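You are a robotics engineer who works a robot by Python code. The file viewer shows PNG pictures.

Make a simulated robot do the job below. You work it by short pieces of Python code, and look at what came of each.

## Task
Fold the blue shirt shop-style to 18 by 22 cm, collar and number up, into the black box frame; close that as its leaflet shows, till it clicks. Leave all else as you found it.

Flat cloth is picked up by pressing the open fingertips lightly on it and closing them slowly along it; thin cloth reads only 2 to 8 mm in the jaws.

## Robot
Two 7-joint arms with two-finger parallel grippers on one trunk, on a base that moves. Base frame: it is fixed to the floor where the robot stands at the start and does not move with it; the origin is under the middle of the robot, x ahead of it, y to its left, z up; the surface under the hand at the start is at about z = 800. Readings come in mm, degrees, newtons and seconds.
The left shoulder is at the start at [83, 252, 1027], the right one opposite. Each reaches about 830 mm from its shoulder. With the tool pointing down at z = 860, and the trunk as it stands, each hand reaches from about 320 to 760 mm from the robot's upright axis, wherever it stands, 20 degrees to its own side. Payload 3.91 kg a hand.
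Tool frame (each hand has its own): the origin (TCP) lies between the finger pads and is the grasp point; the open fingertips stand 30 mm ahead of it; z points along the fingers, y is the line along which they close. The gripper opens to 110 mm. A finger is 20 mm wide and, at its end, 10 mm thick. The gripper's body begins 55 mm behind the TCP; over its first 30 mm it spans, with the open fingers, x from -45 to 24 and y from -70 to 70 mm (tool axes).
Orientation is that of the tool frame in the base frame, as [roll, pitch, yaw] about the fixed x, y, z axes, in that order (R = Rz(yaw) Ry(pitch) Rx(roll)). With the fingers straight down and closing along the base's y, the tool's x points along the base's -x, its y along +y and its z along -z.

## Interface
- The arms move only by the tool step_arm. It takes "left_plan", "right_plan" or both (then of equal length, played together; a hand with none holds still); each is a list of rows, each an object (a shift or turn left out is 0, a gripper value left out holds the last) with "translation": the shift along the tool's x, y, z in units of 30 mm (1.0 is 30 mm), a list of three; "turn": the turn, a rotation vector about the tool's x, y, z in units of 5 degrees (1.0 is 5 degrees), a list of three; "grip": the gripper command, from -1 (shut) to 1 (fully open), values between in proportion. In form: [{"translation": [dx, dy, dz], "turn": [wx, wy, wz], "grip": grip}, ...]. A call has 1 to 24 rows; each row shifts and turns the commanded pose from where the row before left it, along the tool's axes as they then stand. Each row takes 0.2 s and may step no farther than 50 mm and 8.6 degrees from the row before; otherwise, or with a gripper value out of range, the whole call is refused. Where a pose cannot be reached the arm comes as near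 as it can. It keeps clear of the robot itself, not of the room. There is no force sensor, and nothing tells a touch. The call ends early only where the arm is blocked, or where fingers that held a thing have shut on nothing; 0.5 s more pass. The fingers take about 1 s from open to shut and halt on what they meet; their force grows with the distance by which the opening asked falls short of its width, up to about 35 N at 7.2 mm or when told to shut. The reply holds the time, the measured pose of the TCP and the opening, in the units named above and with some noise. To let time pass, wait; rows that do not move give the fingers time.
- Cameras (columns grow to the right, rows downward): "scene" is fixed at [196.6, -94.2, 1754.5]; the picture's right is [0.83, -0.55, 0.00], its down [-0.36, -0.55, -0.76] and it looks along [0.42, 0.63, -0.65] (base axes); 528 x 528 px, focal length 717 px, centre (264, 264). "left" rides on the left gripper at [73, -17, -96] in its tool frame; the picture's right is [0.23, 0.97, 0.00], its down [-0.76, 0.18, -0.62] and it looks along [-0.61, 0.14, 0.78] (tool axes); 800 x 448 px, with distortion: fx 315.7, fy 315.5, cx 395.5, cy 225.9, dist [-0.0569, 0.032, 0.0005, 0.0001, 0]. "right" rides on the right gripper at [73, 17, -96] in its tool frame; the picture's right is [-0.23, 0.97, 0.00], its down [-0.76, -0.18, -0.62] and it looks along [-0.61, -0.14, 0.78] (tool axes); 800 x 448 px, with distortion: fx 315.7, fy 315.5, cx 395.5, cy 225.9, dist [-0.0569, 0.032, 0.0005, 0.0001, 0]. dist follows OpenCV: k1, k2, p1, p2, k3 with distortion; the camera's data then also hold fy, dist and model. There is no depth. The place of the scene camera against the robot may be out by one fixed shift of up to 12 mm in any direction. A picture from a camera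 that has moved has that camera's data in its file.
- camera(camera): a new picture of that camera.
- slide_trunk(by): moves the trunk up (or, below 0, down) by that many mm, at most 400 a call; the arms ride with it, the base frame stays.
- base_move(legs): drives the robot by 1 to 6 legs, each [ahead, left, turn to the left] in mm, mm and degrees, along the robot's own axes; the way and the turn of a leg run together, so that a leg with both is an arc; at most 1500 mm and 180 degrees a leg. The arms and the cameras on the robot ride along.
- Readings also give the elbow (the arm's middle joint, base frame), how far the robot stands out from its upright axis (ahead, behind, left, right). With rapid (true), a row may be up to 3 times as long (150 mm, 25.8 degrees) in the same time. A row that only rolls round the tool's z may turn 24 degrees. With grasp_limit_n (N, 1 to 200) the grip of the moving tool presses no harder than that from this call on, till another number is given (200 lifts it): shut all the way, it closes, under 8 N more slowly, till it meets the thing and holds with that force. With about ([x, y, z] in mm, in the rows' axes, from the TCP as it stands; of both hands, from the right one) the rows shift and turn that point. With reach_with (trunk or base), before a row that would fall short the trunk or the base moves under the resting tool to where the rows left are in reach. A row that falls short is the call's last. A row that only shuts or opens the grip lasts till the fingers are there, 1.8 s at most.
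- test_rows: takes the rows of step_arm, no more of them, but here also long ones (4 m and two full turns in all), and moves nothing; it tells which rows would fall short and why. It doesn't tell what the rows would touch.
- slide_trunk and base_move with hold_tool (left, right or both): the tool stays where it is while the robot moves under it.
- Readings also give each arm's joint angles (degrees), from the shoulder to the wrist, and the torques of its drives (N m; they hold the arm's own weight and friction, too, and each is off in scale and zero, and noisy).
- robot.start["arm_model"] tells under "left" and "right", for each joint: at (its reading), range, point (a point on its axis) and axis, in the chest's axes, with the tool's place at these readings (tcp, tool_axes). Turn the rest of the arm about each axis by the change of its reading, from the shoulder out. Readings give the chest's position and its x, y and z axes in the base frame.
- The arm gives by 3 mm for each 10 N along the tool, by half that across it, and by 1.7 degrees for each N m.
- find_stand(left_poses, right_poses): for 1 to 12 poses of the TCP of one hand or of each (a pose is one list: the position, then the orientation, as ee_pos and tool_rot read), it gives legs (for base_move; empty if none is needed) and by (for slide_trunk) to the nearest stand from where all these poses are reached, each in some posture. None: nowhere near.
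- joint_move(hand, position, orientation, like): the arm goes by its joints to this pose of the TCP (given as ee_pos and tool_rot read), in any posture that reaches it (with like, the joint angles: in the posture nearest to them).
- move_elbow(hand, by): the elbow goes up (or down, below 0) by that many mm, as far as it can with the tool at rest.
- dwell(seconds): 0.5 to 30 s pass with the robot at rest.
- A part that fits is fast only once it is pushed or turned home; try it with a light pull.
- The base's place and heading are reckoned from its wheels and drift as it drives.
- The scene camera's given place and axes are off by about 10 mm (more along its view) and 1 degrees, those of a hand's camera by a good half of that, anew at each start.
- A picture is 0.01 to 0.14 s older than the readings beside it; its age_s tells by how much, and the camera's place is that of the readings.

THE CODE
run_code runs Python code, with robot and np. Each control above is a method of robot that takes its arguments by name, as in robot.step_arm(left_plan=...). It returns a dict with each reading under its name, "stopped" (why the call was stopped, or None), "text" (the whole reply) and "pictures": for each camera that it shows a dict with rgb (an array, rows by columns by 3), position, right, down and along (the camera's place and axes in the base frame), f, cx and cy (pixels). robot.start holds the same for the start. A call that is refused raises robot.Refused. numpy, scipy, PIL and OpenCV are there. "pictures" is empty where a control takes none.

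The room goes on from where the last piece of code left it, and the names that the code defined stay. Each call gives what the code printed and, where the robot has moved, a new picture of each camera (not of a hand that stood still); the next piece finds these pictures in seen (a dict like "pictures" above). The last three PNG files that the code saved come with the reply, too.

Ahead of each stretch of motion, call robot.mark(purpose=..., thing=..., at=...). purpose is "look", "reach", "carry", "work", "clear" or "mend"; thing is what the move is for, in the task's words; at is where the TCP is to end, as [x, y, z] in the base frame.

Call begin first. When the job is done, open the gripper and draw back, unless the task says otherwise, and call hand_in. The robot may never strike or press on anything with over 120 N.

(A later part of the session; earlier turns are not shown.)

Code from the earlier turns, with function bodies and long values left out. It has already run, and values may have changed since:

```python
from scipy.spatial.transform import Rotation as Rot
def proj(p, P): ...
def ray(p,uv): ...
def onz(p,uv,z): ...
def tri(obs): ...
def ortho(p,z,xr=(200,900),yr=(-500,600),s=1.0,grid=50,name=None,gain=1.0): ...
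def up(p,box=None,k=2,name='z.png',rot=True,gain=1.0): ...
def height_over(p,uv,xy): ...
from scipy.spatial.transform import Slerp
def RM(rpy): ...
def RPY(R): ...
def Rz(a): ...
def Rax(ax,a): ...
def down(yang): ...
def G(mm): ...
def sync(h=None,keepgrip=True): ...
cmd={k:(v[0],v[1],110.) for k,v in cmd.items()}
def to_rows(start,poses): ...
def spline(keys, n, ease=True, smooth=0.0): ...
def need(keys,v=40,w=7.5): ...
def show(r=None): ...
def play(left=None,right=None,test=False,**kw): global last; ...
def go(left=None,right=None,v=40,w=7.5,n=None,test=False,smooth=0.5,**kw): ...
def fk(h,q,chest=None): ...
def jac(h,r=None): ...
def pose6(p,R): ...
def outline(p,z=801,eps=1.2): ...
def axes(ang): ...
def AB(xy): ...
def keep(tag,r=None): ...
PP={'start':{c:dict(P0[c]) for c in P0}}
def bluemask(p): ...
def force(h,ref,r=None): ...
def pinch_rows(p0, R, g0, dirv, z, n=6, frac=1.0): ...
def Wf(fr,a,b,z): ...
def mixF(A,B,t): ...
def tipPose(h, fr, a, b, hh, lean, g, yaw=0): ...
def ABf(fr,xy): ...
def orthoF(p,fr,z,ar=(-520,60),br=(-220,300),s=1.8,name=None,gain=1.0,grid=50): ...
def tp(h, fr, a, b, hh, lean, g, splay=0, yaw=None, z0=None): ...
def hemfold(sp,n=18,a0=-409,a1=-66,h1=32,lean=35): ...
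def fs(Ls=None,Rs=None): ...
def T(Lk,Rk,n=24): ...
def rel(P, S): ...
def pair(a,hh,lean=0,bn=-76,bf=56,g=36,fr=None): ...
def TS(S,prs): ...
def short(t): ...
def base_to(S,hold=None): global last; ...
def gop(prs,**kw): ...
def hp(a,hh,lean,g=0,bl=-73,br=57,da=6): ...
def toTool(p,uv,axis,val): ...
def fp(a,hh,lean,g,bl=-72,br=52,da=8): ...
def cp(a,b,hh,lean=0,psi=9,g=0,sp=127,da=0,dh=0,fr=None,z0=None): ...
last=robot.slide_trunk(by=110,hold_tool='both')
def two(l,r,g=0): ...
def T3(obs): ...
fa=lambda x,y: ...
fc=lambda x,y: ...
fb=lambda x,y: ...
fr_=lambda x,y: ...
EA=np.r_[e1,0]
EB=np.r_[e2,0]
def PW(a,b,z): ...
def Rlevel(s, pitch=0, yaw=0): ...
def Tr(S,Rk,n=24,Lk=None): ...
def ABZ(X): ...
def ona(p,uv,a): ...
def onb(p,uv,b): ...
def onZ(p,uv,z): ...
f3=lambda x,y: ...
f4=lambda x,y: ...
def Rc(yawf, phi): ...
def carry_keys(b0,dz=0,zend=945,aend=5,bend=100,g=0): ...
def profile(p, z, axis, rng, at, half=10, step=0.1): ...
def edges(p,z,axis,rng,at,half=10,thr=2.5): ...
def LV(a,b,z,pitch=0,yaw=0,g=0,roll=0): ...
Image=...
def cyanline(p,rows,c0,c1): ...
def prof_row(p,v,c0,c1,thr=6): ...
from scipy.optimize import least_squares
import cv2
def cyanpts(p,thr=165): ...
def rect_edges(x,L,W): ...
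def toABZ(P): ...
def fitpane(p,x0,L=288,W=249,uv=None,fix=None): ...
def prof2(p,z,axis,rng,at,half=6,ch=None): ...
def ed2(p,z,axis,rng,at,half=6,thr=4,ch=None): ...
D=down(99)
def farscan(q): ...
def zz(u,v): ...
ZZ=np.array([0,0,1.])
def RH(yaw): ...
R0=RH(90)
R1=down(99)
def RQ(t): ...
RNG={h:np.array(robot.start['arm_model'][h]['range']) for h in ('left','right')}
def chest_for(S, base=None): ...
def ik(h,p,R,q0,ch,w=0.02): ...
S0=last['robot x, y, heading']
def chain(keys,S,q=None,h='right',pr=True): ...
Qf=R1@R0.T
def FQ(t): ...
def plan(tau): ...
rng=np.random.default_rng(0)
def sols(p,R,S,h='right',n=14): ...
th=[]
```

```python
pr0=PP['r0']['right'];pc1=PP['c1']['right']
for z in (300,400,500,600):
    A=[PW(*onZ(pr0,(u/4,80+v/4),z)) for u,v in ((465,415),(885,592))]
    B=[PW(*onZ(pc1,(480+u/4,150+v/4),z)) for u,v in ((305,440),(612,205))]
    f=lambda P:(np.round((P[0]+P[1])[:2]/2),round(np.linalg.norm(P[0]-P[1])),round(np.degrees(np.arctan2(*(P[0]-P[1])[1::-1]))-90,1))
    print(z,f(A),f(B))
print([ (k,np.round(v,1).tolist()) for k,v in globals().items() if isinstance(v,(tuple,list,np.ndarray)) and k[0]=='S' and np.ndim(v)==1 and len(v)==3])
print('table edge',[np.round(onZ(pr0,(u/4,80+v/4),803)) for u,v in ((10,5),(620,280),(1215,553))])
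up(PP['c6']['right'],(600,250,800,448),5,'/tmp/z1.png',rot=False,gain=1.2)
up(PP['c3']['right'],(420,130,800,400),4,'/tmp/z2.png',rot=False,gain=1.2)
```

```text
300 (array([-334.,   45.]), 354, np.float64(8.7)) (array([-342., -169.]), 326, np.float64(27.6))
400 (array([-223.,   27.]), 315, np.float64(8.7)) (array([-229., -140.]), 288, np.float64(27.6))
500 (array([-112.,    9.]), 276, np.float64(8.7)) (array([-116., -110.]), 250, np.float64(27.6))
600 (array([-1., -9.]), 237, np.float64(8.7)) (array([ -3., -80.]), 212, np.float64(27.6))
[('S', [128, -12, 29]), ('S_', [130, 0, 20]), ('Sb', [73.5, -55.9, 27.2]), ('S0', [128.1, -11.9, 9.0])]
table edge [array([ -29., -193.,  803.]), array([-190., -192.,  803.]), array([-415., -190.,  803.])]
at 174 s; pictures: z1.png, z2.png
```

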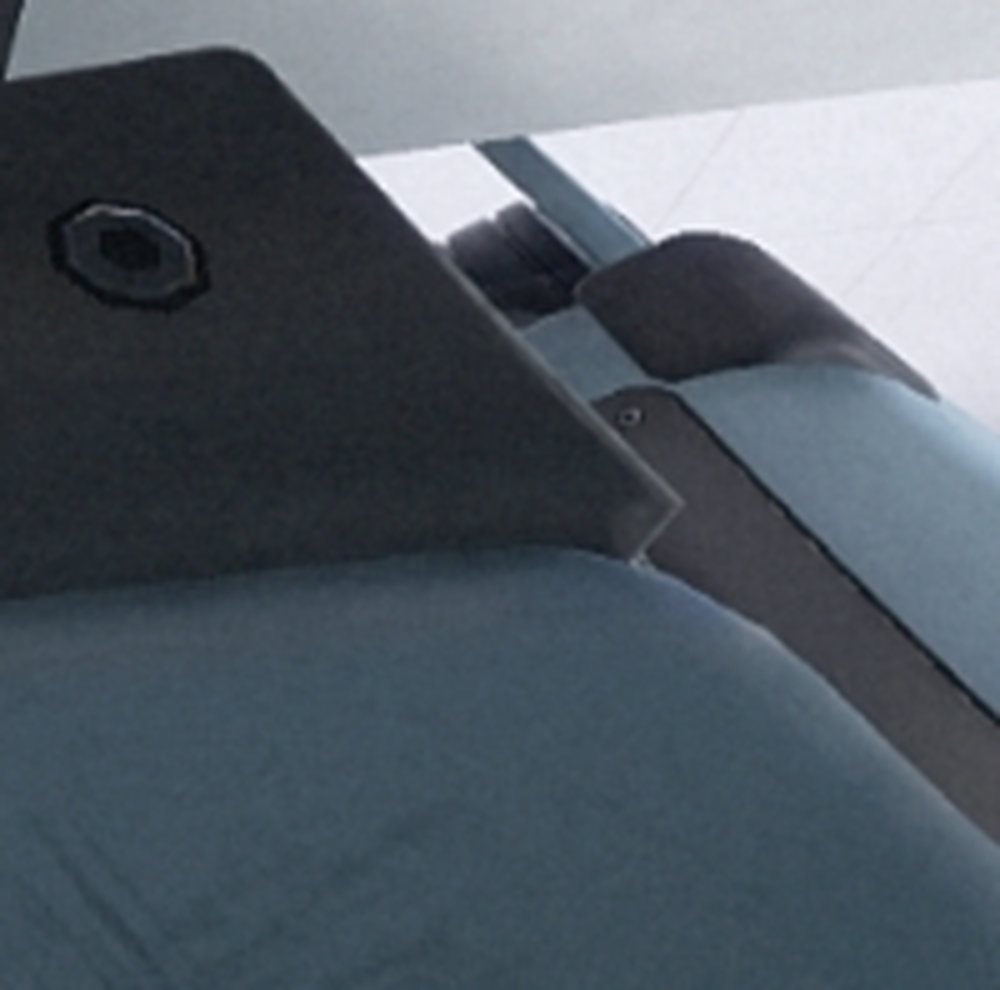

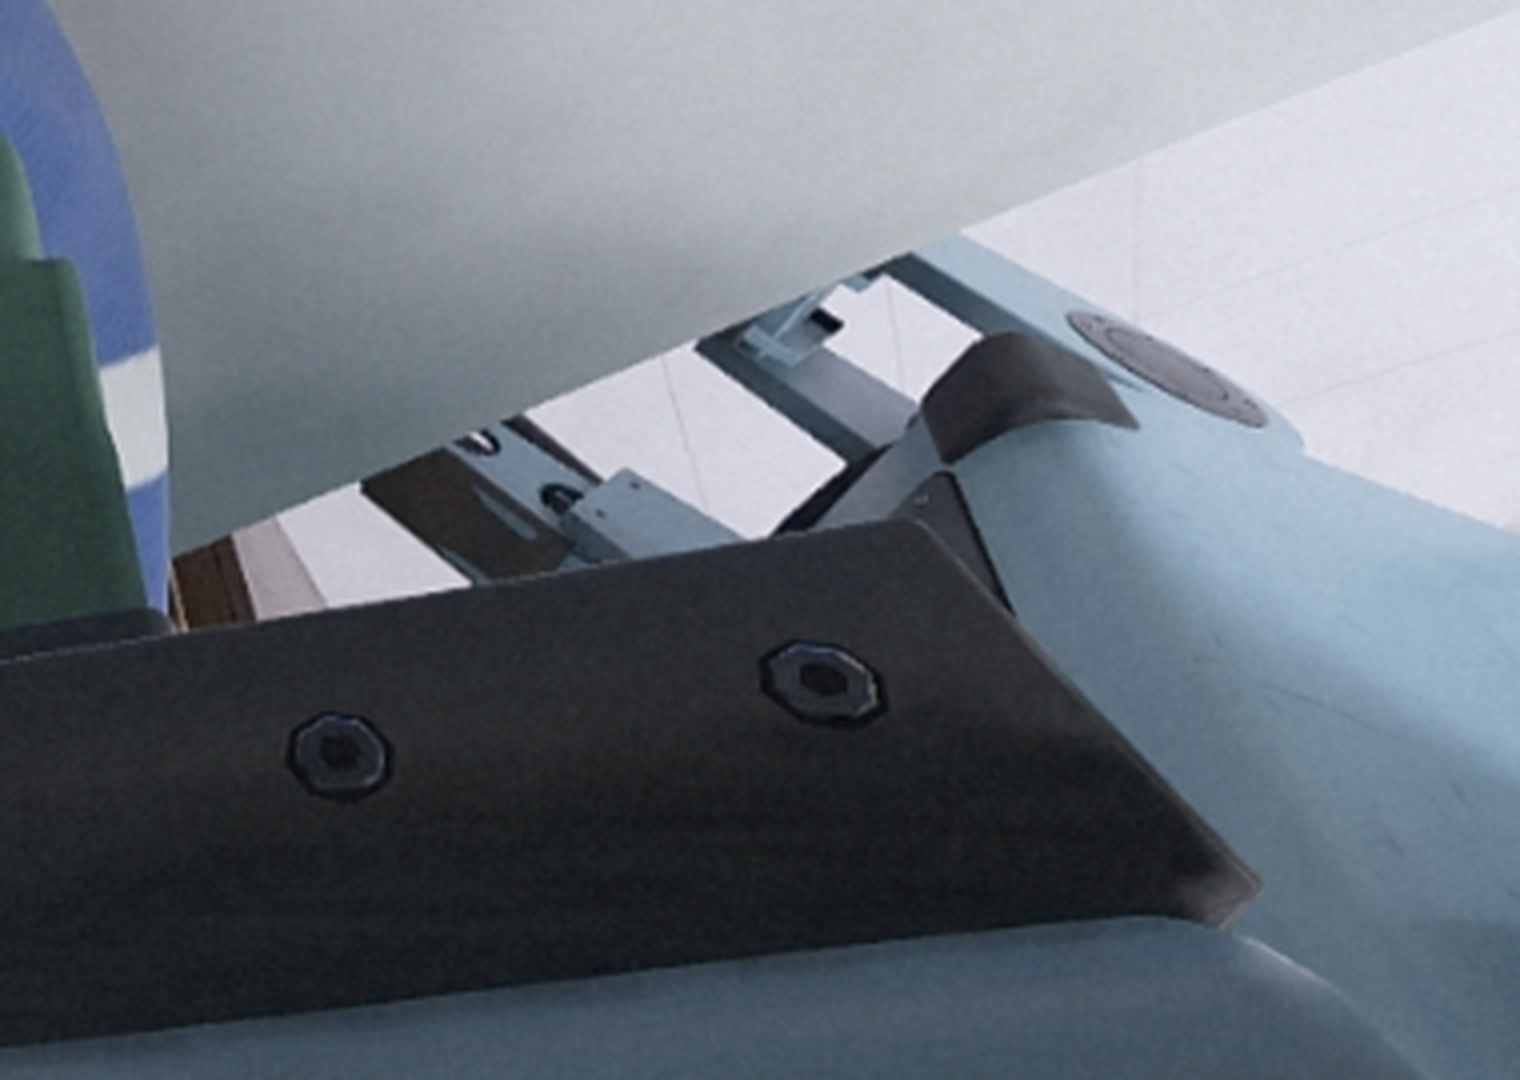

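```python
def frame_pts(p,R,tau,n=12):
    # bar centre lines of the held front, given the TCP pose
    Rf=R@RH(90-tau).T      # rotation from the rack attitude
    g=p+ (30*np.cos(np.radians(tau))+10*np.sin(np.radians(tau))-7)*(Rf@EB)+ 22*np.sin(np.radians(tau))*(Rf@EA)
    u=Rf@EA;d=Rf@(-ZZ)
    C=[g-146*u-15*d,g+146*u-15*d,g+146*u+316*d,g-146*u+316*d]
    return np.vstack([C[i]+(C[(i+1)%4]-C[i])*t for i in range(4) for t in np.linspace(0,1,n)]),np.array(C)
def segd(P,A,B):
    t=np.clip((P-A)@(B-A)/((B-A)@(B-A)),0,1);return np.linalg.norm(P-A-t[:,None]*(B-A),axis=1).min()
def report(p,R,tau,q,ch):
    P,C=frame_pts(p,R,tau);X=toABZ(P);pts=fk('right',q,ch)[2]
    return f"tcp {np.round(ABZ(p))} z {np.round([R[:,2]@EA,R[:,2]@EB,R[2,2]],2)} a {X[:,0].min():.0f}..{X[:,0].max():.0f} b {X[:,1].min():.0f}..{X[:,1].max():.0f} zmin {X[:,2].min():.0f} up {segd(P,pts[1],pts[3]):.0f} fore {segd(P,pts[3],pts[5]):.0f} q {np.round(q).astype(int)}"
for hd,tau in ((24,0),(24,20),(22,30)):
    S=(128,-12,hd);ch=chest_for(S);Rg=RH(90-tau);Rf=Qf@Rg
    print('heading',hd,'tau',tau)
    qa,e,_=ik('right',PW(-685,165,1200),Rg,np.array([100,90,-70,95,-20,30,20.]),ch,.05);print(e)
    qb,e,_=ik('right',PW(50,101,960),Rf,np.array([122,-5,-103,80,-110,88,-70.]),ch,.05);print(e)
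    for t in np.linspace(0,1,9):
        q=qa+(qb-qa)*t;p,R,_,_=fk('right',q,ch);print(report(p,R,tau,q,ch))
```

```text
heading 24 tau 0
0.0400646895965265
0.027929240895470393
tcp [-685.  165. 1200.] z [0. 1. 0.] a -831..-539 b 188..188 zmin 884 up 454 fore 214 q [ 93 128 -67 122  -9 -12  23]
tcp [-594.  232. 1156.] z [ 0.3  0.9 -0.1] a -808..-451 b 201..322 zmin 811 up 447 fore 214 q [ 96 111 -70 115 -19   1   9]
tcp [-483.  273. 1114.] z [ 0.7  0.8 -0.1] a -712..-377 b 200..469 zmin 771 up 446 fore 214 q [ 99  95 -72 108 -29  14  -6]
tcp [-365.  286. 1073.] z [ 0.8  0.5 -0.2] a -532..-320 b 199..584 zmin 773 up 452 fore 214 q [102  78 -75 101 -39  27 -20]
tcp [-250.  273. 1035.] z [ 0.9  0.2 -0.4] a -379..-178 b 210..619 zmin 813 up 450 fore 214 q [106  61 -78  94 -49  40 -35]
tcp [-149.  242. 1001.] z [ 0.8 -0.1 -0.6] a -219..-20 b 217..564 zmin 870 up 432 fore 214 q [109  44 -80  86 -60  53 -50]
tcp [-66. 199. 974.] z [ 0.6 -0.2 -0.8] a -151..205 b 105..533 zmin 869 up 415 fore 214 q [112  27 -83  79 -70  66 -64]
tcp [ -1. 151. 959.] z [ 0.3 -0.2 -0.9] a -64..339 b 12..417 zmin 894 up 392 fore 214 q [115  10 -85  72 -80  79 -79]
tcp [ 50. 101. 960.] z [ 0.  0. -1.] a 35..366 b -45..247 zmin 937 up 353 fore 212 q [118  -7 -88  65 -90  92 -93]
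heading 24 tau 20
0.024427699217865976
0.007394356004337018
tcp [-685.  165. 1200.] z [ 0.3  0.9 -0. ] a -823..-531 b 190..190 zmin 884 up 453 fore 204 q [111 123 -76 109 -15  20  22]
tcp [-579.  226. 1157.] z [ 0.6  0.8 -0.1] a -799..-431 b 200..327 zmin 807 up 443 fore 204 q [112 107 -78 105 -26  28   9]
tcp [-465.  259. 1113.] z [ 0.8  0.6 -0.3] a -697..-356 b 194..469 zmin 774 up 444 fore 204 q [114  91 -81 101 -37  37  -3]
tcp [-354.  266. 1071.] z [ 0.8  0.3 -0.5] a -513..-308 b 191..571 zmin 783 up 453 fore 204 q [115  75 -83  97 -48  45 -16]
tcp [-252.  253. 1032.] z [ 0.8  0.1 -0.7] a -359..-183 b 203..593 zmin 825 up 450 fore 204 q [117  58 -86  94 -59  54 -29]
tcp [-162.  227.  998.] z [ 0.6 -0.  -0.8] a -229..-19 b 191..558 zmin 857 up 437 fore 204 q [118  42 -88  90 -70  62 -42]
tcp [-84. 192. 974.] z [ 0.3 -0.  -0.9] a -166..192 b 96..524 zmin 860 up 419 fore 204 q [120  26 -91  86 -81  71 -54]
tcp [-14. 151. 960.] z [ 0.1  0.1 -1. ] a -75..324 b 17..414 zmin 889 up 398 fore 204 q [121  10 -94  82 -92  79 -67]
tcp [ 50. 101. 960.] z [ 0.   0.3 -0.9] a 35..366 b -37..255 zmin 935 up 371 fore 204 q [ 123   -6  -96   78 -103   88  -80]
heading 22 tau 30
0.020265231714467313
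0.00358612495303115
tcp [-685.  165. 1200.] z [ 0.5  0.9 -0. ] a -820..-528 b 189..189 zmin 884 up 455 fore 190 q [113 116 -76 101 -11  33  17]
tcp [-575.  222. 1151.] z [ 0.7  0.7 -0.2] a -791..-423 b 197..326 zmin 801 up 445 fore 190 q [114 101 -79  98 -23  40   5]
tcp [-461.  251. 1104.] z [ 0.8  0.4 -0.3] a -687..-348 b 187..464 zmin 763 up 446 fore 190 q [116  85 -82  96 -35  47  -6]
tcp [-352.  255. 1059.] z [ 0.8  0.2 -0.5] a -505..-301 b 181..561 zmin 768 up 449 fore 190 q [117  69 -85  93 -48  53 -18]
tcp [-254.  242. 1019.] z [ 0.7  0.  -0.7] a -345..-193 b 193..581 zmin 806 up 443 fore 190 q [119  53 -88  91 -60  60 -29]
tcp [-169.  218.  987.] z [ 0.5 -0.  -0.9] a -232..-23 b 181..548 zmin 841 up 430 fore 190 q [120  37 -91  88 -72  67 -40]
tcp [-92. 188. 965.] z [ 0.2  0.1 -1. ] a -172..184 b 94..517 zmin 847 up 414 fore 190 q [122  22 -94  86 -85  74 -52]
tcp [-20. 151. 956.] z [ 0.1  0.2 -1. ] a -81..316 b 20..413 zmin 882 up 395 fore 190 q [123   6 -97  83 -97  81 -63]
tcp [ 50. 101. 960.] z [ 0.   0.5 -0.9] a 35..366 b -34..258 zmin 936 up 373 fore 190 q [ 125  -10 -100   80 -110   87  -75]
at 174 s; pictures: none, as the robot has not moved
```

```python
def RP(phi,psi):  # from the rack attitude: fingers tipped down by phi, then turned right by psi
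    Rp=Rax(EA,phi)
    if (Rp@EB)[2]>1e-9: Rp=Rax(EA,-phi)
    return Rz(-psi)@Rp@R0
print(np.degrees(Rot.from_matrix(RP(90,90).T@R1).magnitude()))
K_go=[(PW(-90,100,985),RH(6),26),(PW(-300,125,1085),RH(22),38),(PW(-520,115,1126),RH(46),50),(PW(-660,105,1135),RH(72),58),(PW(-685,118,1135),R0,58)]
K_in=[(PW(-685,166,1135),R0,58),(PW(-685,166,1198),R0,0)]
K_c=[(PW(-640,166,1204),RP(15,2),0),(PW(-545,166,1180),RP(38,10),0),(PW(-440,160,1135),RP(58,27),0),(PW(-330,155,1075),RP(74,52),0),(PW(-210,145,1020),RP(85,80),0),(PW(-90,135,985),RP(90,105),0)]
ch=chest_for(S0);q=np.array(last['right_joint angles'])
def ikE(h,p,R,q0,ch,ze):
    lo,hi=RNG[h][:,0]+1,RNG[h][:,1]-1;q0=np.clip(q0,lo+.01,hi-.01)
    def res(q):
        P,Rr,pts,_=fk(h,q,ch)
        return np.r_[P-p,np.degrees(Rot.from_matrix(R.T@Rr).as_rotvec())*5,0.02*(q-q0),0.02*(pts[3][2]-ze)]
    s=least_squares(res,q0,bounds=(lo,hi),max_nfev=80);return s.x,np.linalg.norm(s.fun[:3])
for p,R,g in K_go+K_in+K_c:
    q,e=ikE('right',p,R,q,ch,min(p[2]+60,1180));print(round(e,1),report(p,R,0,q,ch))
r=robot.test_rows(right_plan=to_rows(cmd['right'],K_go+K_in+K_c));print(r['text'])
```

```text
2.1297305729210094e-14
0.0 tcp [-90. 100. 985.] z [1.  0.1 0. ] a -82..-52 b -43..248 zmin 669 up 466 fore 214 q [ 90  29 -82 104 -26  11   1]
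0.0 tcp [-300.  125. 1085.] z [0.9 0.4 0. ] a -333..-224 b -2..269 zmin 769 up 371 fore 214 q [105  64 -84 121   1  11  -9]
0.0 tcp [-520.  115. 1126.] z [0.7 0.7 0. ] a -609..-399 b 30..233 zmin 810 up 340 fore 214 q [ 98  95 -74 122  10  17 -10]
0.0 tcp [-660.  105. 1135.] z [0.3 0.9 0. ] a -792..-514 b 82..172 zmin 819 up 400 fore 214 q [109 108 -84 120  23   6 -22]
0.0 tcp [-685.  118. 1135.] z [0. 1. 0.] a -831..-539 b 141..141 zmin 819 up 462 fore 214 q [108 106 -82 125  -5 -19   7]
0.0 tcp [-685.  166. 1135.] z [0. 1. 0.] a -831..-539 b 189..189 zmin 819 up 502 fore 214 q [ 95  98 -69 118  -6 -21   8]
0.0 tcp [-685.  166. 1198.] z [0. 1. 0.] a -831..-539 b 189..189 zmin 882 up 502 fore 214 q [ 78  99 -44 117  20 -20 -12]
0.0 tcp [-640.  166. 1204.] z [-0.   1.  -0.3] a -787..-492 b 101..197 zmin 893 up 428 fore 214 q [ 90  89 -40 119  55 -49 -45]
0.0 tcp [-545.  166. 1180.] z [-0.1  0.8 -0.6] a -694..-371 b -33..218 zmin 917 up 254 fore 214 q [121  68 -64 119  62 -88 -35]
0.0 tcp [-440.  160. 1135.] z [-0.2  0.5 -0.8] a -581..-194 b -134..248 zmin 948 up 181 fore 153 q [ 125   46  -71  111   71 -111   -7]
0.0 tcp [-330.  155. 1075.] z [-0.2  0.2 -1. ] a -436..-6 b -143..283 zmin 966 up 174 fore 146 q [ 123   27  -76   97   82 -114   28]
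0.0 tcp [-210.  145. 1020.] z [-0.1  0.  -1. ] a -252..123 b -53..292 zmin 970 up 236 fore 182 q [ 111   10  -69   84   79 -114   61]
0.0 tcp [-90. 135. 985.] z [ 0.  0. -1.] a -142..253 b -10..358 zmin 962 up 286 fore 192 q [ 102  -10  -59   69   62 -114   84]
right hand would fall short: row 9, 10, 11, 12, 13 (row 9: joint 2, 5 at its end (1 is at the shoulder); short by 85.0 mm and 21.0 degrees; another posture of the arm reaches the last pose; with reach_with the robot looks for a place from which the rows are in reach)
at 174 s; pictures: scene
```

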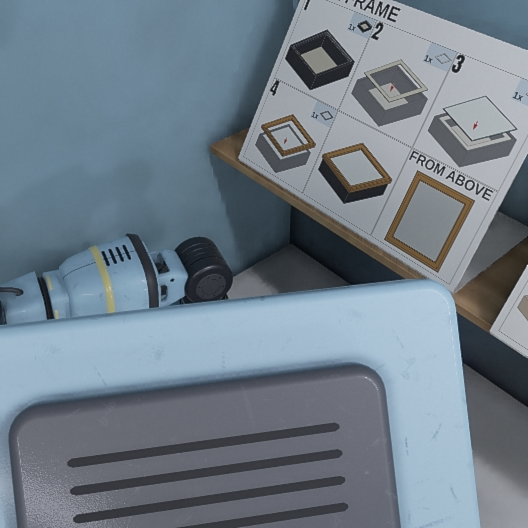

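```python
def FR(phi,psi): return RP(phi,psi)@R0.T
def sim(keys,S=None,q=None,tau=0,pr=True,sub=5):
    ch=chest_for(S or S0);q=np.array(last['right_joint angles'] if q is None else q);prev=keys[0];worst=0
    for k in keys[1:]:
        sl=Slerp([0,1],Rot.from_matrix([prev[1],k[1]]))
        for t in np.linspace(0,1,sub+1)[1:]:
            q,e,er=ik('right',prev[0]+(k[0]-prev[0])*t,sl(t).as_matrix(),q,ch,0.05);worst=max(worst,e)
        if pr: print(round(e,1),report(k[0],k[1],tau,q,ch),int(fk('right',q,ch)[2][3][2]))
        prev=k
    return q,worst
def plan2(tau,C):
    Rg=RH(90-tau);s,c=np.sin(np.radians(tau)),np.cos(np.radians(tau))
    ag=-685-22*s;bg=196-30*c-10*s
    K_go=[(PW(-90,100,985),RH(4),26),(PW(-300,125,1085),RH(18),38),(PW(-520,120,1126),RH(38),50),(PW(-670,112,1135),RH(min(58,90-tau)),58),(PW(ag-48*s,bg-48*c,1135),Rg,58)]
    K_in=[(PW(ag,bg,1135),Rg,58),(PW(ag,bg,1198),Rg,0)]
    return K_go+K_in+[(PW(a,b,z),FR(ph,ps)@Rg,0) for a,b,z,ph,ps in C]
C1=[(-640,166,1204,15,2),(-545,166,1180,38,10),(-440,160,1135,58,27),(-330,155,1075,74,52),(-210,145,1020,85,80),(-90,135,985,90,105)]
for tau in (20,30):
    K=plan2(tau,C1);print('tau',tau);sim([cmd['right']]+K,tau=tau)
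    r=robot.test_rows(right_plan=to_rows(cmd['right'],K));print(r['text'])
```

```text
tau 20
0.0 tcp [-90. 100. 985.] z [1.  0.1 0. ] a -124..-5 b -30..237 zmin 669 up 508 fore 204 q [ 82  27 -72 102 -51  19  22] 962
0.0 tcp [-300.  125. 1085.] z [0.9 0.3 0. ] a -366..-186 b 19..249 zmin 769 up 410 fore 204 q [ 82  59 -57 118 -40  22  28] 1037
0.0 tcp [-520.  120. 1126.] z [0.8 0.6 0. ] a -624..-377 b 60..214 zmin 810 up 372 fore 204 q [ 62  93 -38 115   9  29  -8] 1147
0.0 tcp [-670.  112. 1135.] z [0.5 0.8 0. ] a -800..-515 b 104..165 zmin 819 up 421 fore 204 q [ 72 107 -56 107  30  32 -25] 1197
0.0 tcp [-709.  119. 1135.] z [0.3 0.9 0. ] a -847..-555 b 144..144 zmin 819 up 467 fore 204 q [ 80 108 -63 108  39  21 -33] 1190
0.0 tcp [-693.  164. 1135.] z [0.3 0.9 0. ] a -831..-539 b 189..189 zmin 819 up 501 fore 204 q [ 74 100 -53 104  32  15 -27] 1169
0.0 tcp [-693.  164. 1198.] z [0.3 0.9 0. ] a -831..-539 b 189..189 zmin 882 up 502 fore 204 q [ 58 105 -31 103  23  15 -11] 1207
0.0 tcp [-640.  166. 1204.] z [ 0.3  0.9 -0.2] a -779..-485 b 103..199 zmin 892 up 473 fore 204 q [ 37 123 -17 109  29  11   3] 1310
0.2 tcp [-545.  166. 1180.] z [ 0.2  0.8 -0.6] a -686..-363 b -31..221 zmin 916 up 381 fore 204 q [ 25 146  -6 116 -16  10  81] 1405
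0.0 tcp [-440.  160. 1135.] z [ 0.1  0.6 -0.8] a -575..-187 b -130..253 zmin 947 up 259 fore 204 q [ 10 146  22 117 -72  35 167] 1394
55.8 tcp [-330.  155. 1075.] z [ 0.   0.4 -0.9] a -432..-1 b -137..289 zmin 964 up 320 fore 210 q [ -6 146  35 106 -52  45 171] 1357
119.0 tcp [-210.  145. 1020.] z [-0.   0.3 -0.9] a -251..125 b -46..299 zmin 968 up 391 fore 257 q [-13 146  28 114 -23  19 171] 1334
153.5 tcp [-90. 135. 985.] z [-0.1  0.3 -0.9] a -144..251 b -3..365 zmin 960 up 497 fore 279 q [-60 146  90 120  72 -74 100] 1150
right hand would fall short: row 11, 12, 13 (row 11: joint 6, 7 at its end (1 is at the shoulder); short by 84.0 mm and 20.0 degrees; another posture of the arm reaches the last pose; with reach_with the robot looks for a place from which the rows are in reach)
tau 30
0.0 tcp [-90. 100. 985.] z [1.  0.1 0. ] a -146..18 b -17..225 zmin 669 up 494 fore 190 q [ 82  27 -72 102 -51  19  22] 962
0.0 tcp [-300.  125. 1085.] z [0.9 0.3 0. ] a -384..-167 b 38..233 zmin 769 up 436 fore 190 q [ 82  59 -57 118 -40  22  28] 1037
0.0 tcp [-520.  120. 1126.] z [0.8 0.6 0. ] a -636..-365 b 83..193 zmin 810 up 398 fore 189 q [ 62  93 -38 115   9  29  -8] 1147
0.0 tcp [-670.  112. 1135.] z [0.5 0.8 0. ] a -804..-512 b 130..141 zmin 819 up 446 fore 190 q [ 72 107 -56 107  30  32 -25] 1197
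0.0 tcp [-720.  123. 1135.] z [0.5 0.9 0. ] a -855..-563 b 147..147 zmin 819 up 466 fore 190 q [ 69 105 -54  97  26  37 -20] 1193
0.0 tcp [-696.  165. 1135.] z [0.5 0.9 0. ] a -831..-539 b 189..189 zmin 819 up 495 fore 190 q [ 65  97 -43  95  16  30 -12] 1164
0.0 tcp [-696.  165. 1198.] z [0.5 0.9 0. ] a -831..-539 b 189..189 zmin 882 up 496 fore 190 q [ 58  99 -28  94   4  30   5] 1180
0.0 tcp [-640.  166. 1204.] z [ 0.5  0.8 -0.2] a -776..-481 b 103..199 zmin 893 up 472 fore 190 q [ 38 114 -13 103   4  23  23] 1267
0.0 tcp [-545.  166. 1180.] z [ 0.4  0.8 -0.5] a -683..-360 b -30..221 zmin 916 up 380 fore 190 q [ 24 141  -7 112  16  17  44] 1388
0.0 tcp [-440.  160. 1135.] z [ 0.2  0.6 -0.7] a -572..-184 b -129..254 zmin 947 up 259 fore 190 q [ 13 146  14 118 -60  21 154] 1398
48.2 tcp [-330.  155. 1075.] z [ 0.1  0.5 -0.8] a -430..1 b -134..292 zmin 965 up 323 fore 195 q [ -2 146  29 111 -51  32 171] 1367
113.6 tcp [-210.  145. 1020.] z [ 0.   0.5 -0.9] a -250..125 b -42..303 zmin 969 up 394 fore 247 q [-11 146  26 119 -23   8 171] 1337
155.4 tcp [-90. 135. 985.] z [-0.1  0.5 -0.9] a -145..250 b 1..368 zmin 961 up 497 fore 273 q [-61 146  90 123  61 -77 102] 1141
right hand would fall short: row 11, 12, 13 (row 11: joint 6, 7 at its end (1 is at the shoulder); short by 60.0 mm and 14.0 degrees; another posture of the arm reaches the last pose; with reach_with the robot looks for a place from which the rows are in reach)
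at 174 s; pictures: scene
```

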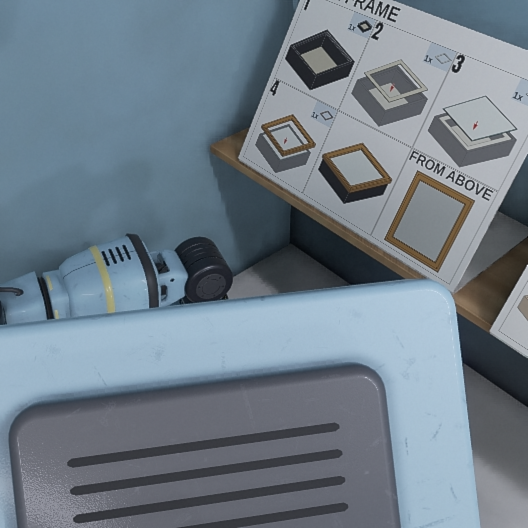

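```python
def plan3(tau,C,roll):
    K=plan2(tau,C);fr=[.18,.5,.8,.97,1]
    return [(p,R@Rz(roll*(fr[i] if i<5 else 1)),g) for i,(p,R,g) in enumerate(K)]
for tau in (0,15,30):
    K=plan3(tau,C1,-180);r=robot.test_rows(right_plan=to_rows(cmd['right'],K));print('roll -180 tau',tau,r['text'])
K=plan3(20,C1,-180);prev=cmd['right'];q=np.array(last['right_joint angles'])
for k in K:
    q,e=ikE('right',k[0],k[1],q,chest_for(S0),1080 if k[0][1]<-380 and abs(k[1][2,2])<.1 else min(k[0][2]+150,1220));print(round(e,1),np.round(ABZ(k[0])),np.round(q),int(fk('right',q,chest_for(S0))[2][3][2]))
for tau in (0,-10):
  for dz,ph in ((0,0),(0,-15),(0,15)):
    K=plan2(tau,C1);K[2]=(K[2][0],Rax(EA,ph)@K[2][1],K[2][2]);K[3]=(K[3][0],Rax(EA,ph)@RH(72),K[3][2])
    r=robot.test_rows(right_plan=to_rows(cmd['right'],K));print('tau',tau,ph,r['text'][:150])
```

```text
roll -180 tau 0 every row is in reach
roll -180 tau 15 every row is in reach
roll -180 tau 30 every row is in reach
0.0 [-90. 100. 985.] [ 94.  29. -87. 102.  -4.  13. -50.] 1016
0.0 [-300.  125. 1085.] [ 123.   62. -106.  118.   29.   20. -123.] 1142
0.0 [-520.  120. 1126.] [ 118.   92.  -92.  115.    1.   29. -146.] 1132
0.0 [-670.  112. 1135.] [ 139.  104. -106.  107.  -15.   29. -162.] 1104
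0.0 [-709.  119. 1135.] [ 143.  106. -109.  108.  -28.   19. -155.] 1095
0.0 [-693.  164. 1135.] [ 155.   99. -122.  104.  -29.   15. -154.] 1103
0.0 [-693.  164. 1198.] [ 163.   97. -120.  103.  -53.   21. -127.] 1110
0.0 [-640.  166. 1204.] [ 158.   92. -109.  109.  -84.   35.  -84.] 1137
0.0 [-545.  166. 1180.] [ 169.   76. -120.  116.  -95.   54.  -46.] 1206
0.0 [-440.  160. 1135.] [ 150.   58. -102.  117.  -96.   73.   -8.] 1237
0.0 [-330.  155. 1075.] [137.  39. -94. 111. -97.  84.  32.] 1226
0.0 [-210.  145. 1020.] [ 124.   18.  -87.  101. -103.   92.   72.] 1175
0.0 [-90. 135. 985.] [ 118.   -4.  -85.   82. -110.   98.   99.] 1138
tau 0 0 right hand would fall short: row 9, 10, 11, 12, 13 (row 9: joint 2, 5 at its end (1 is at the shoulder); short by 85.0 mm and 21.0 degrees; another po
tau 0 -15 every row is in reach
tau 0 15 every row is in reach
tau -10 0 every row is in reach
tau -10 -15 every row is in reach
tau -10 15 every row is in reach
at 174 s; pictures: scene
```

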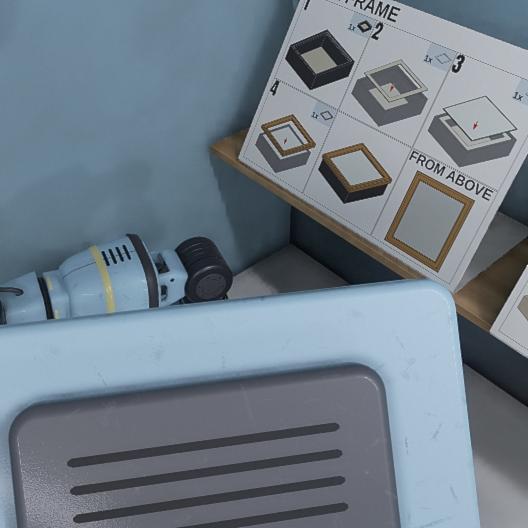

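```python
print('back edge',[np.round(onZ(PP['g1']['left'],uv_,803)) for uv_ in ((3,292),(120,303))])
K_go=[(PW(-90,100,985),RH(6),26),(PW(-300,122,1080),Rax(EA,6)@RH(22),38),(PW(-520,112,1120),Rax(EA,15)@RH(46),50),(PW(-650,100,1130),Rax(EA,13)@RH(72),58),(PW(-685,118,1135),R0,58)]
C1=[(-640,166,1204,15,2),(-545,166,1180,38,10),(-440,160,1135,58,27),(-330,155,1075,74,52),(-220,145,1015,85,80),(-119,137,972,90,106)]
K_c=[(PW(a,b,z),RP(ph,ps),0) for a,b,z,ph,ps in C1]
r=robot.test_rows(right_plan=to_rows(cmd['right'],K_go+K_in+K_c));print(r['text'])
Lk=[(PW(319,101,935),D,0),(PW(300,80,985),D,0),(PW(235,22,1052),D,0)]
print(need([cmd['right']]+K_go,45,7.8))
r2=go(left=Lk,right=K_go,v=45,w=7.8,test=True)
if 'every row' in r['text'] and 'every row' in r2['text']:
    robot.mark(purpose="reach",thing="gilt front of the frame",at=[float(x) for x in PW(-685,166,1135)])
    go(left=Lk,right=K_go,v=45,w=7.8);show();keep('k1')
    up(PP['k1']['left'],None,2,'/tmp/z1.png',rot=False)
    up(PP['k1']['right'],None,2,'/tmp/z2.png',rot=False)
```

```text
back edge [array([-409.,  507.,  803.]), array([-234.,  500.,  803.])]
every row is in reach
21
every row is in reach
left [454.9, 457.3, 1052.8] [-179.9, -0.1, -171.1] open 0.0 err [-0.1 -0.2  0.8] elbow [183.0, 579.0, 1160.1]
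    q [134.8, 80.3, -89.3, 117.5, 101.4, -104.6, 38.7] tau [9.34, -4.21, 8.39, -1.15, 0.07, -0.01, 0.01]
right [693.3, -437.8, 1135.1] [-90.0, 0.0, -81.0] open 57.5 err [-0.4 -1.7  0.1] elbow [227.1, -574.8, 1214.0]
    q [72.0, 111.1, -55.7, 125.1, -32.6, -23.5, 42.4] tau [4.83, 9.15, 8.29, -2.79, -0.3, -0.95, 0.08]
t 178.9 stopped None base [128.1, -11.9, 9.0] chest [175.4, -4.3, 1142.5] [0.8793, 0.1394, -0.4554] [-397.0, 118.0]
at 179 s; pictures: scene, right, left, z1.png, z2.png
```

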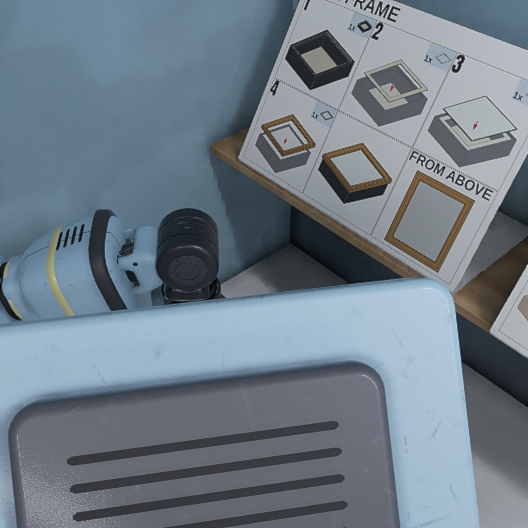

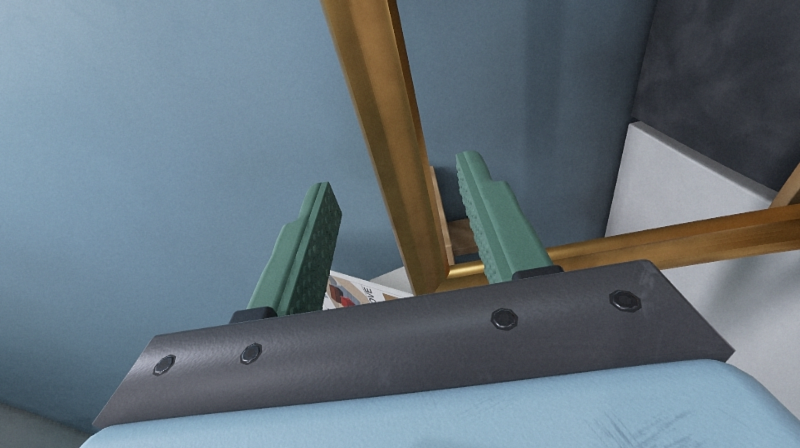

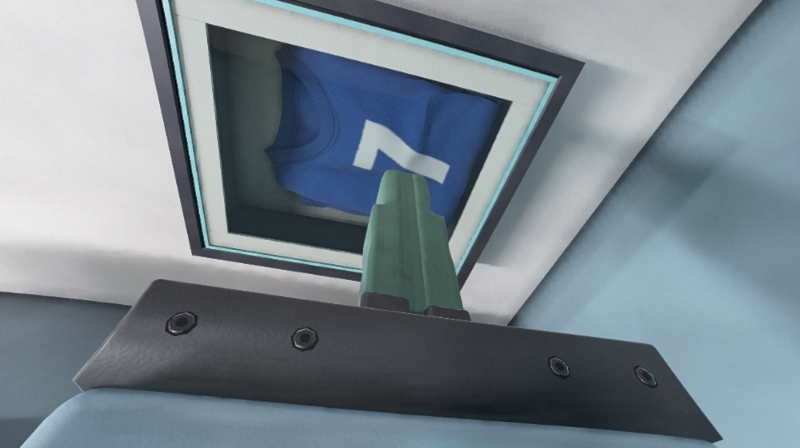

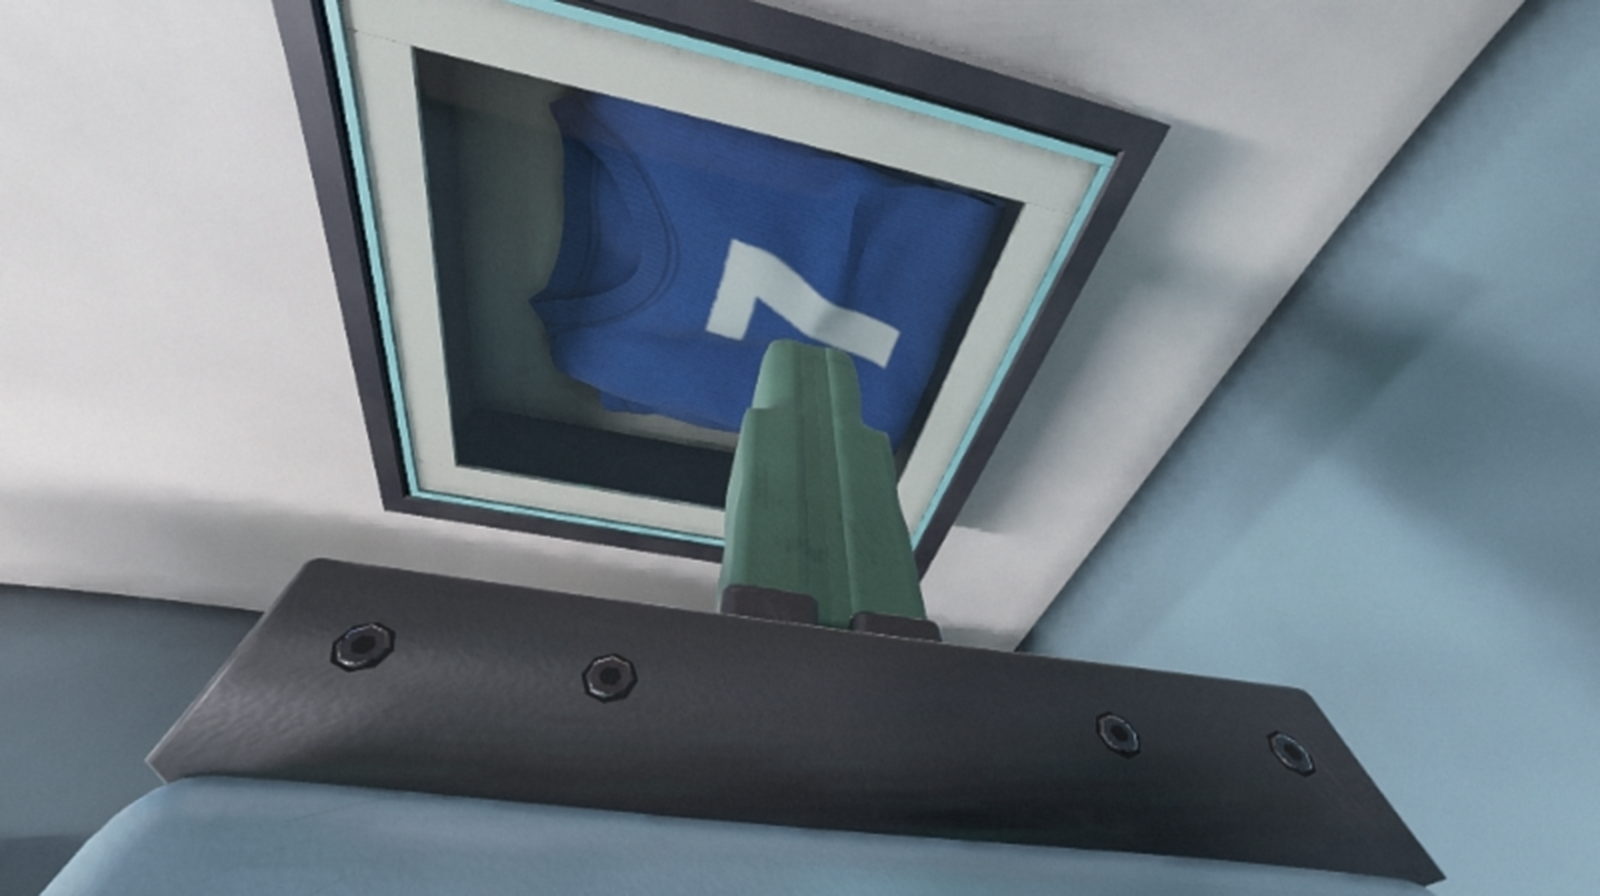

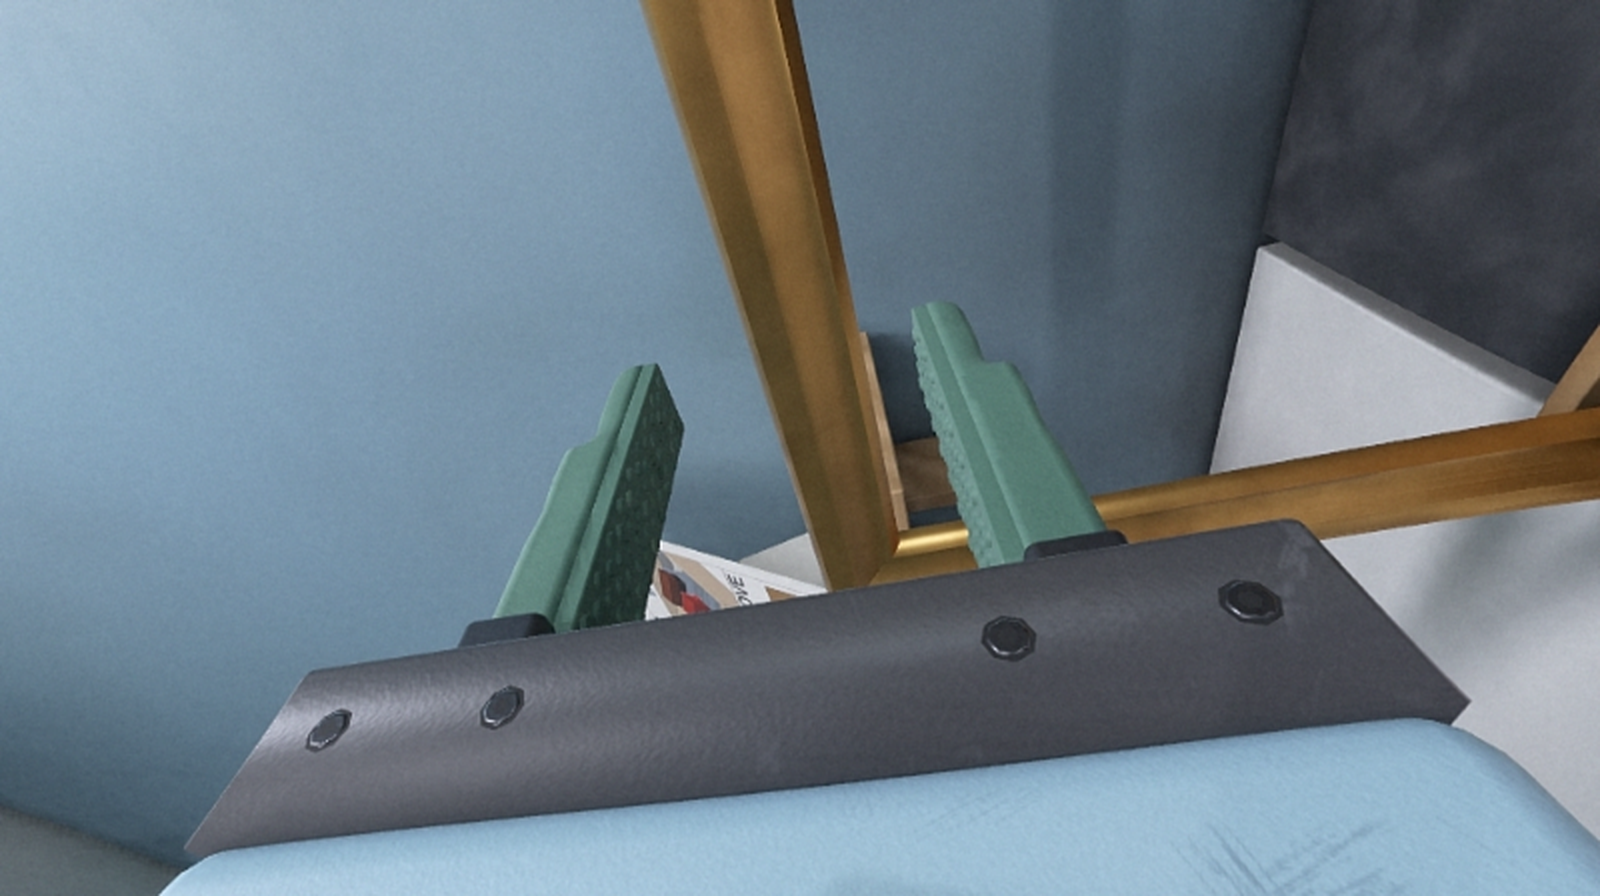

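```python
p=PP['k1']['right'];print(ABZ(p['position']),ABZ(p['tcp']))
for v in (20,80,140,200,250):
    us=prof_row(p,v,310,460,4);print(v,us)
    for b in (180,185,194): print('   ',b,[round(float(onb(p,(u,v),b)[2]),1) for u in us],'a',round(float(onb(p,(us[0],v),b)[0])))
up(p,(400,220,500,310),10,'/tmp/z1.png',rot=False,gain=1.3)
up(p,(300,0,480,200),6,'/tmp/z2.png',rot=False,gain=1.3)
for uv_ in ((446.5,277.5),(449,270),(700,229),(700,222),(700,254),(799,204),(799,219),(799,249)):
    print(uv_,[np.round(onb(p,uv_,b),1) for b in (178,184,194)])
r=robot.test_rows(right_plan=to_rows(cmd['right'],K_in+K_c));print(r['text'])
```

```text
[-759.9   21.4 1116.9] [-686.6  117.3 1135.1]
20 [326, 334, 353, 377, 389, 391, 400]
    180 [1148.9, 1145.6, 1137.7, 1127.7, 1122.7, 1121.8, 1118.1] a -753
    185 [1149.9, 1146.5, 1138.3, 1128.0, 1122.9, 1122.0, 1118.1] a -753
    194 [1151.8, 1148.1, 1139.5, 1128.6, 1123.2, 1122.3, 1118.2] a -753
80 [345, 349, 353, 370, 374, 396, 404, 412]
    180 [1148.8, 1147.0, 1145.1, 1137.3, 1135.5, 1125.3, 1121.6, 1118.0] a -728
    185 [1149.8, 1147.9, 1146.0, 1138.0, 1136.1, 1125.6, 1121.8, 1118.0] a -727
    194 [1151.7, 1149.6, 1147.6, 1139.1, 1137.1, 1126.1, 1122.1, 1118.1] a -726
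140 [364, 367, 387, 406, 411, 417, 420, 424]
    180 [1148.7, 1147.2, 1136.9, 1127.1, 1124.5, 1121.4, 1119.8, 1117.8] a -697
    185 [1149.7, 1148.1, 1137.5, 1127.4, 1124.7, 1121.5, 1119.9, 1117.8] a -695
    194 [1151.5, 1149.8, 1138.6, 1127.9, 1125.1, 1121.8, 1120.1, 1117.8] a -692
200 [312, 315, 321, 324, 326, 336, 383, 386, 402, 419, 429, 436, 441]
    180 [1190.4, 1188.7, 1185.1, 1183.3, 1182.2, 1176.2, 1148.6, 1146.8, 1137.4, 1127.4, 1121.5, 1117.4, 1114.5] a -668
    185 [1192.8, 1190.9, 1187.3, 1185.4, 1184.2, 1178.1, 1149.6, 1147.8, 1138.1, 1127.8, 1121.7, 1117.4, 1114.4] a -665
    194 [1196.9, 1195.0, 1191.1, 1189.2, 1187.9, 1181.5, 1151.4, 1149.5, 1139.2, 1128.4, 1121.9, 1117.5, 1114.3] a -660
250 [313, 315, 321, 323, 334, 398, 401, 416, 429, 440, 446, 451]
    180 [1205.9, 1204.5, 1200.5, 1199.1, 1191.8, 1149.0, 1147.0, 1137.0, 1128.3, 1121.0, 1117.0, 1113.6] a -629
    185 [1208.7, 1207.3, 1203.1, 1201.7, 1194.1, 1150.0, 1147.9, 1137.6, 1128.7, 1121.1, 1117.0, 1113.5] a -625
    194 [1213.7, 1212.3, 1207.9, 1206.4, 1198.4, 1151.8, 1149.7, 1138.8, 1129.3, 1121.3, 1117.0, 1113.3] a -617
(446.5, 277.5) [array([-582.5,  178. , 1120.2]), array([-575.7,  184. , 1120.3]), array([-564.4,  194. , 1120.5])]
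(449, 270) [array([-590. ,  178. , 1117.4]), array([-583.5,  184. , 1117.4]), array([-572.7,  194. , 1117.5])]
(700, 229) [array([-590. ,  178. ,  951.5]), array([-583.5,  184. ,  945.2]), array([-572.6,  194. ,  934.6])]
(700, 222) [array([-596.5,  178. ,  953.7]), array([-590.2,  184. ,  947.5]), array([-579.8,  194. ,  937. ])]
(700, 254) [array([-564.7,  178. ,  943.2]), array([-557.3,  184. ,  936.5]), array([-544.8,  194. ,  925.4])]
(799, 204) [array([-599.,  178.,  904.]), array([-592.8,  184. ,  895.8]), array([-582.5,  194. ,  882.2])]
(799, 219) [array([-585.7,  178. ,  897.6]), array([-579.1,  184. ,  889.2]), array([-567.9,  194. ,  875.2])]
(799, 249) [array([-556.1,  178. ,  883.6]), array([-548.3,  184. ,  874.6]), array([-535.3,  194. ,  859.7])]
every row is in reach
at 179 s; pictures: scene, z1.png, z2.png
```

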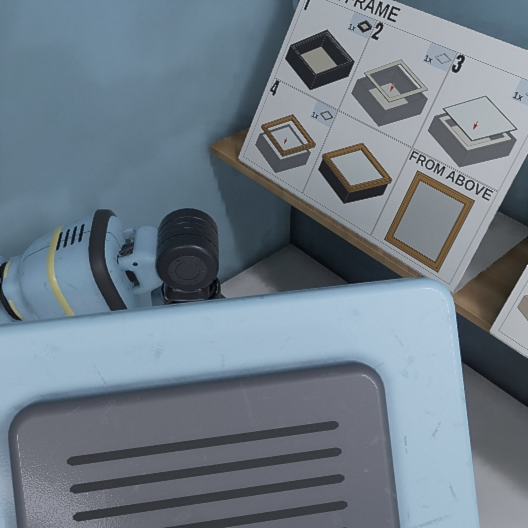

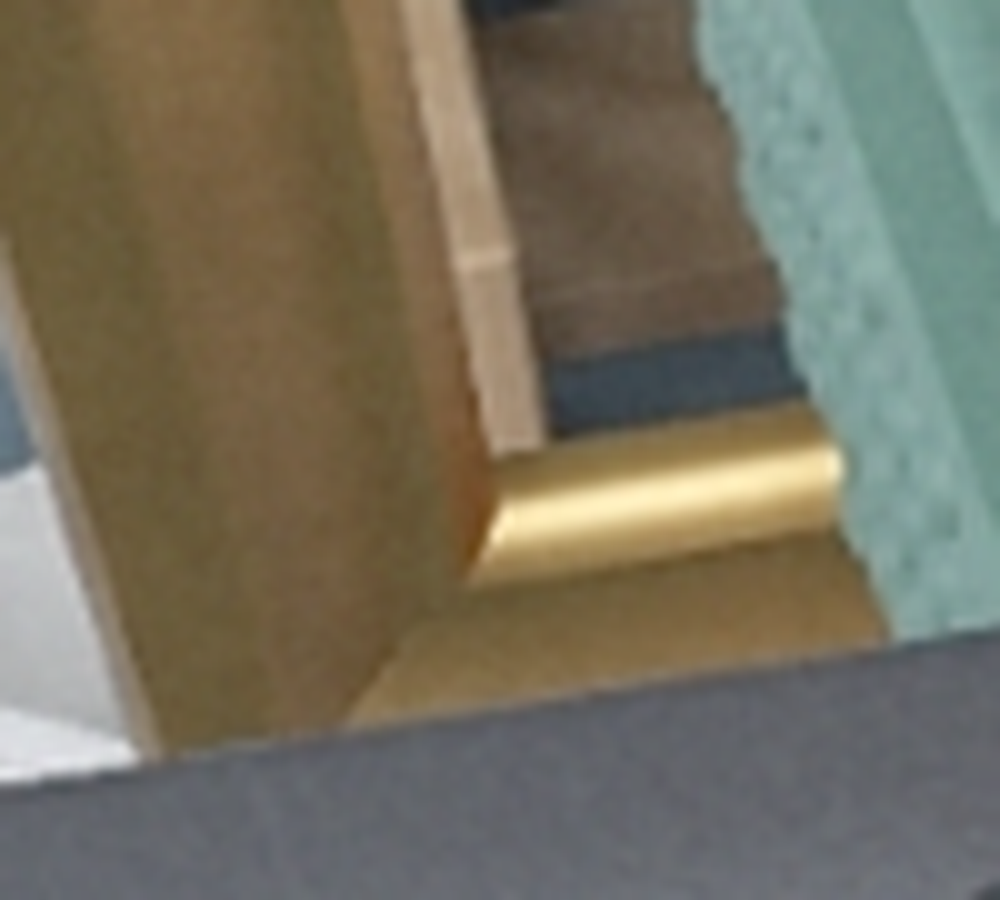

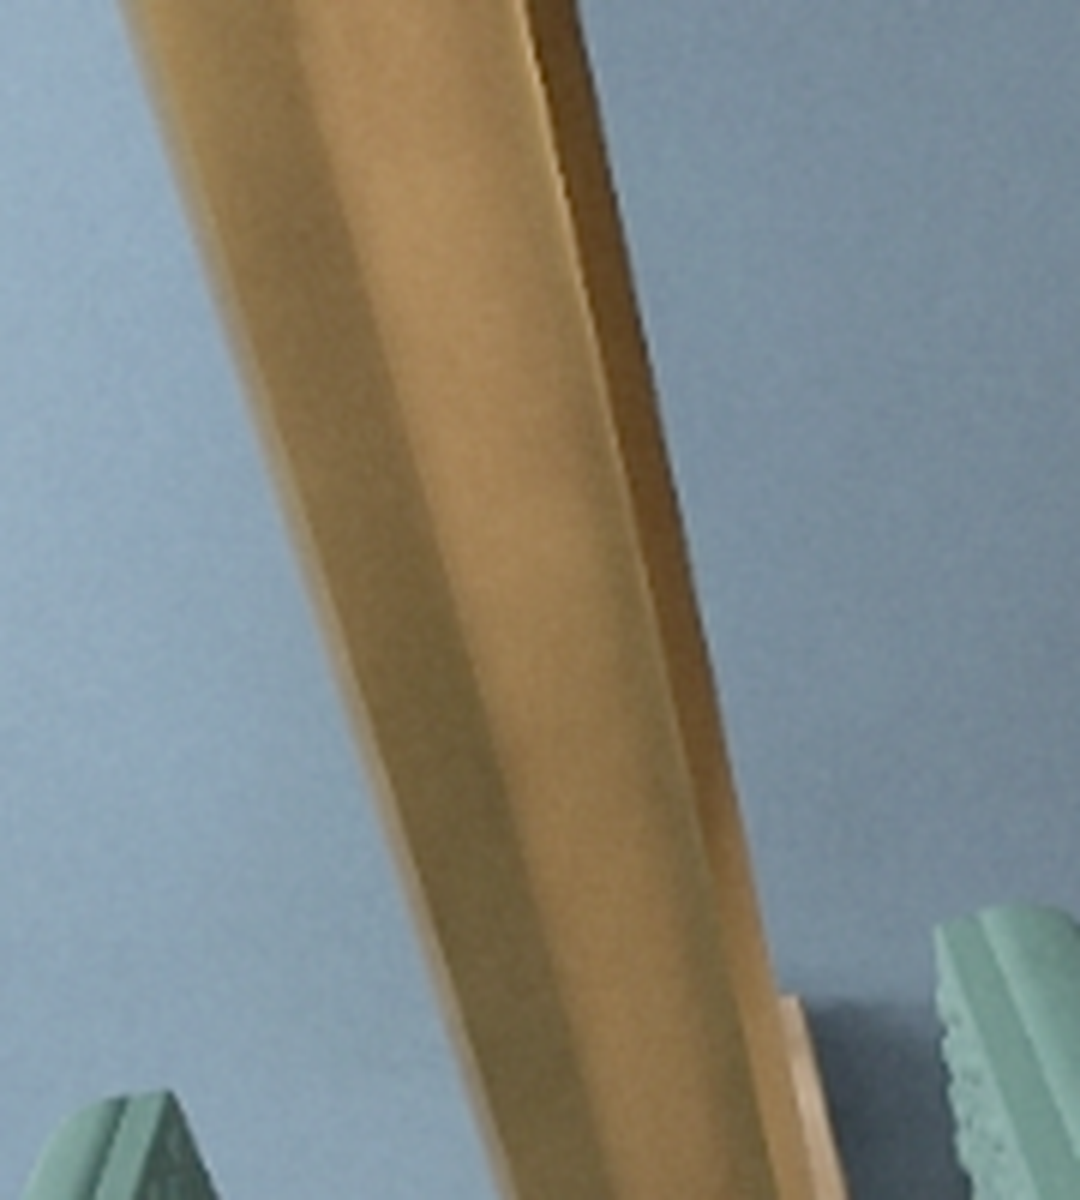

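```python
up(p,(295,165,355,235),14,'/tmp/z1.png',rot=False,gain=1.2)
up(p,(440,135,500,205),14,'/tmp/z2.png',rot=False,gain=1.2)
for uv_ in ((328.3,181.7),(342,214),(456,154.5),(458,183)):
    print(uv_,np.round(toTool(p,uv_,2,30),1),np.round(toTool(p,uv_,1,-28.75 if uv_[0]<400 else 28.75),1))
```

```text
(328.3, 181.7) [  7.9 -28.9  30. ] [  8.1 -28.8  29.5]
(342, 214) [-11.1 -28.9  30. ] [-10.9 -28.8  29.7]
(456, 154.5) [ 8.  29.9 30. ] [14.4 28.8 17.7]
(458, 183) [-6.5 29.1 30. ] [-3.6 28.8 25.5]
at 179 s; pictures: z1.png, z2.png
```

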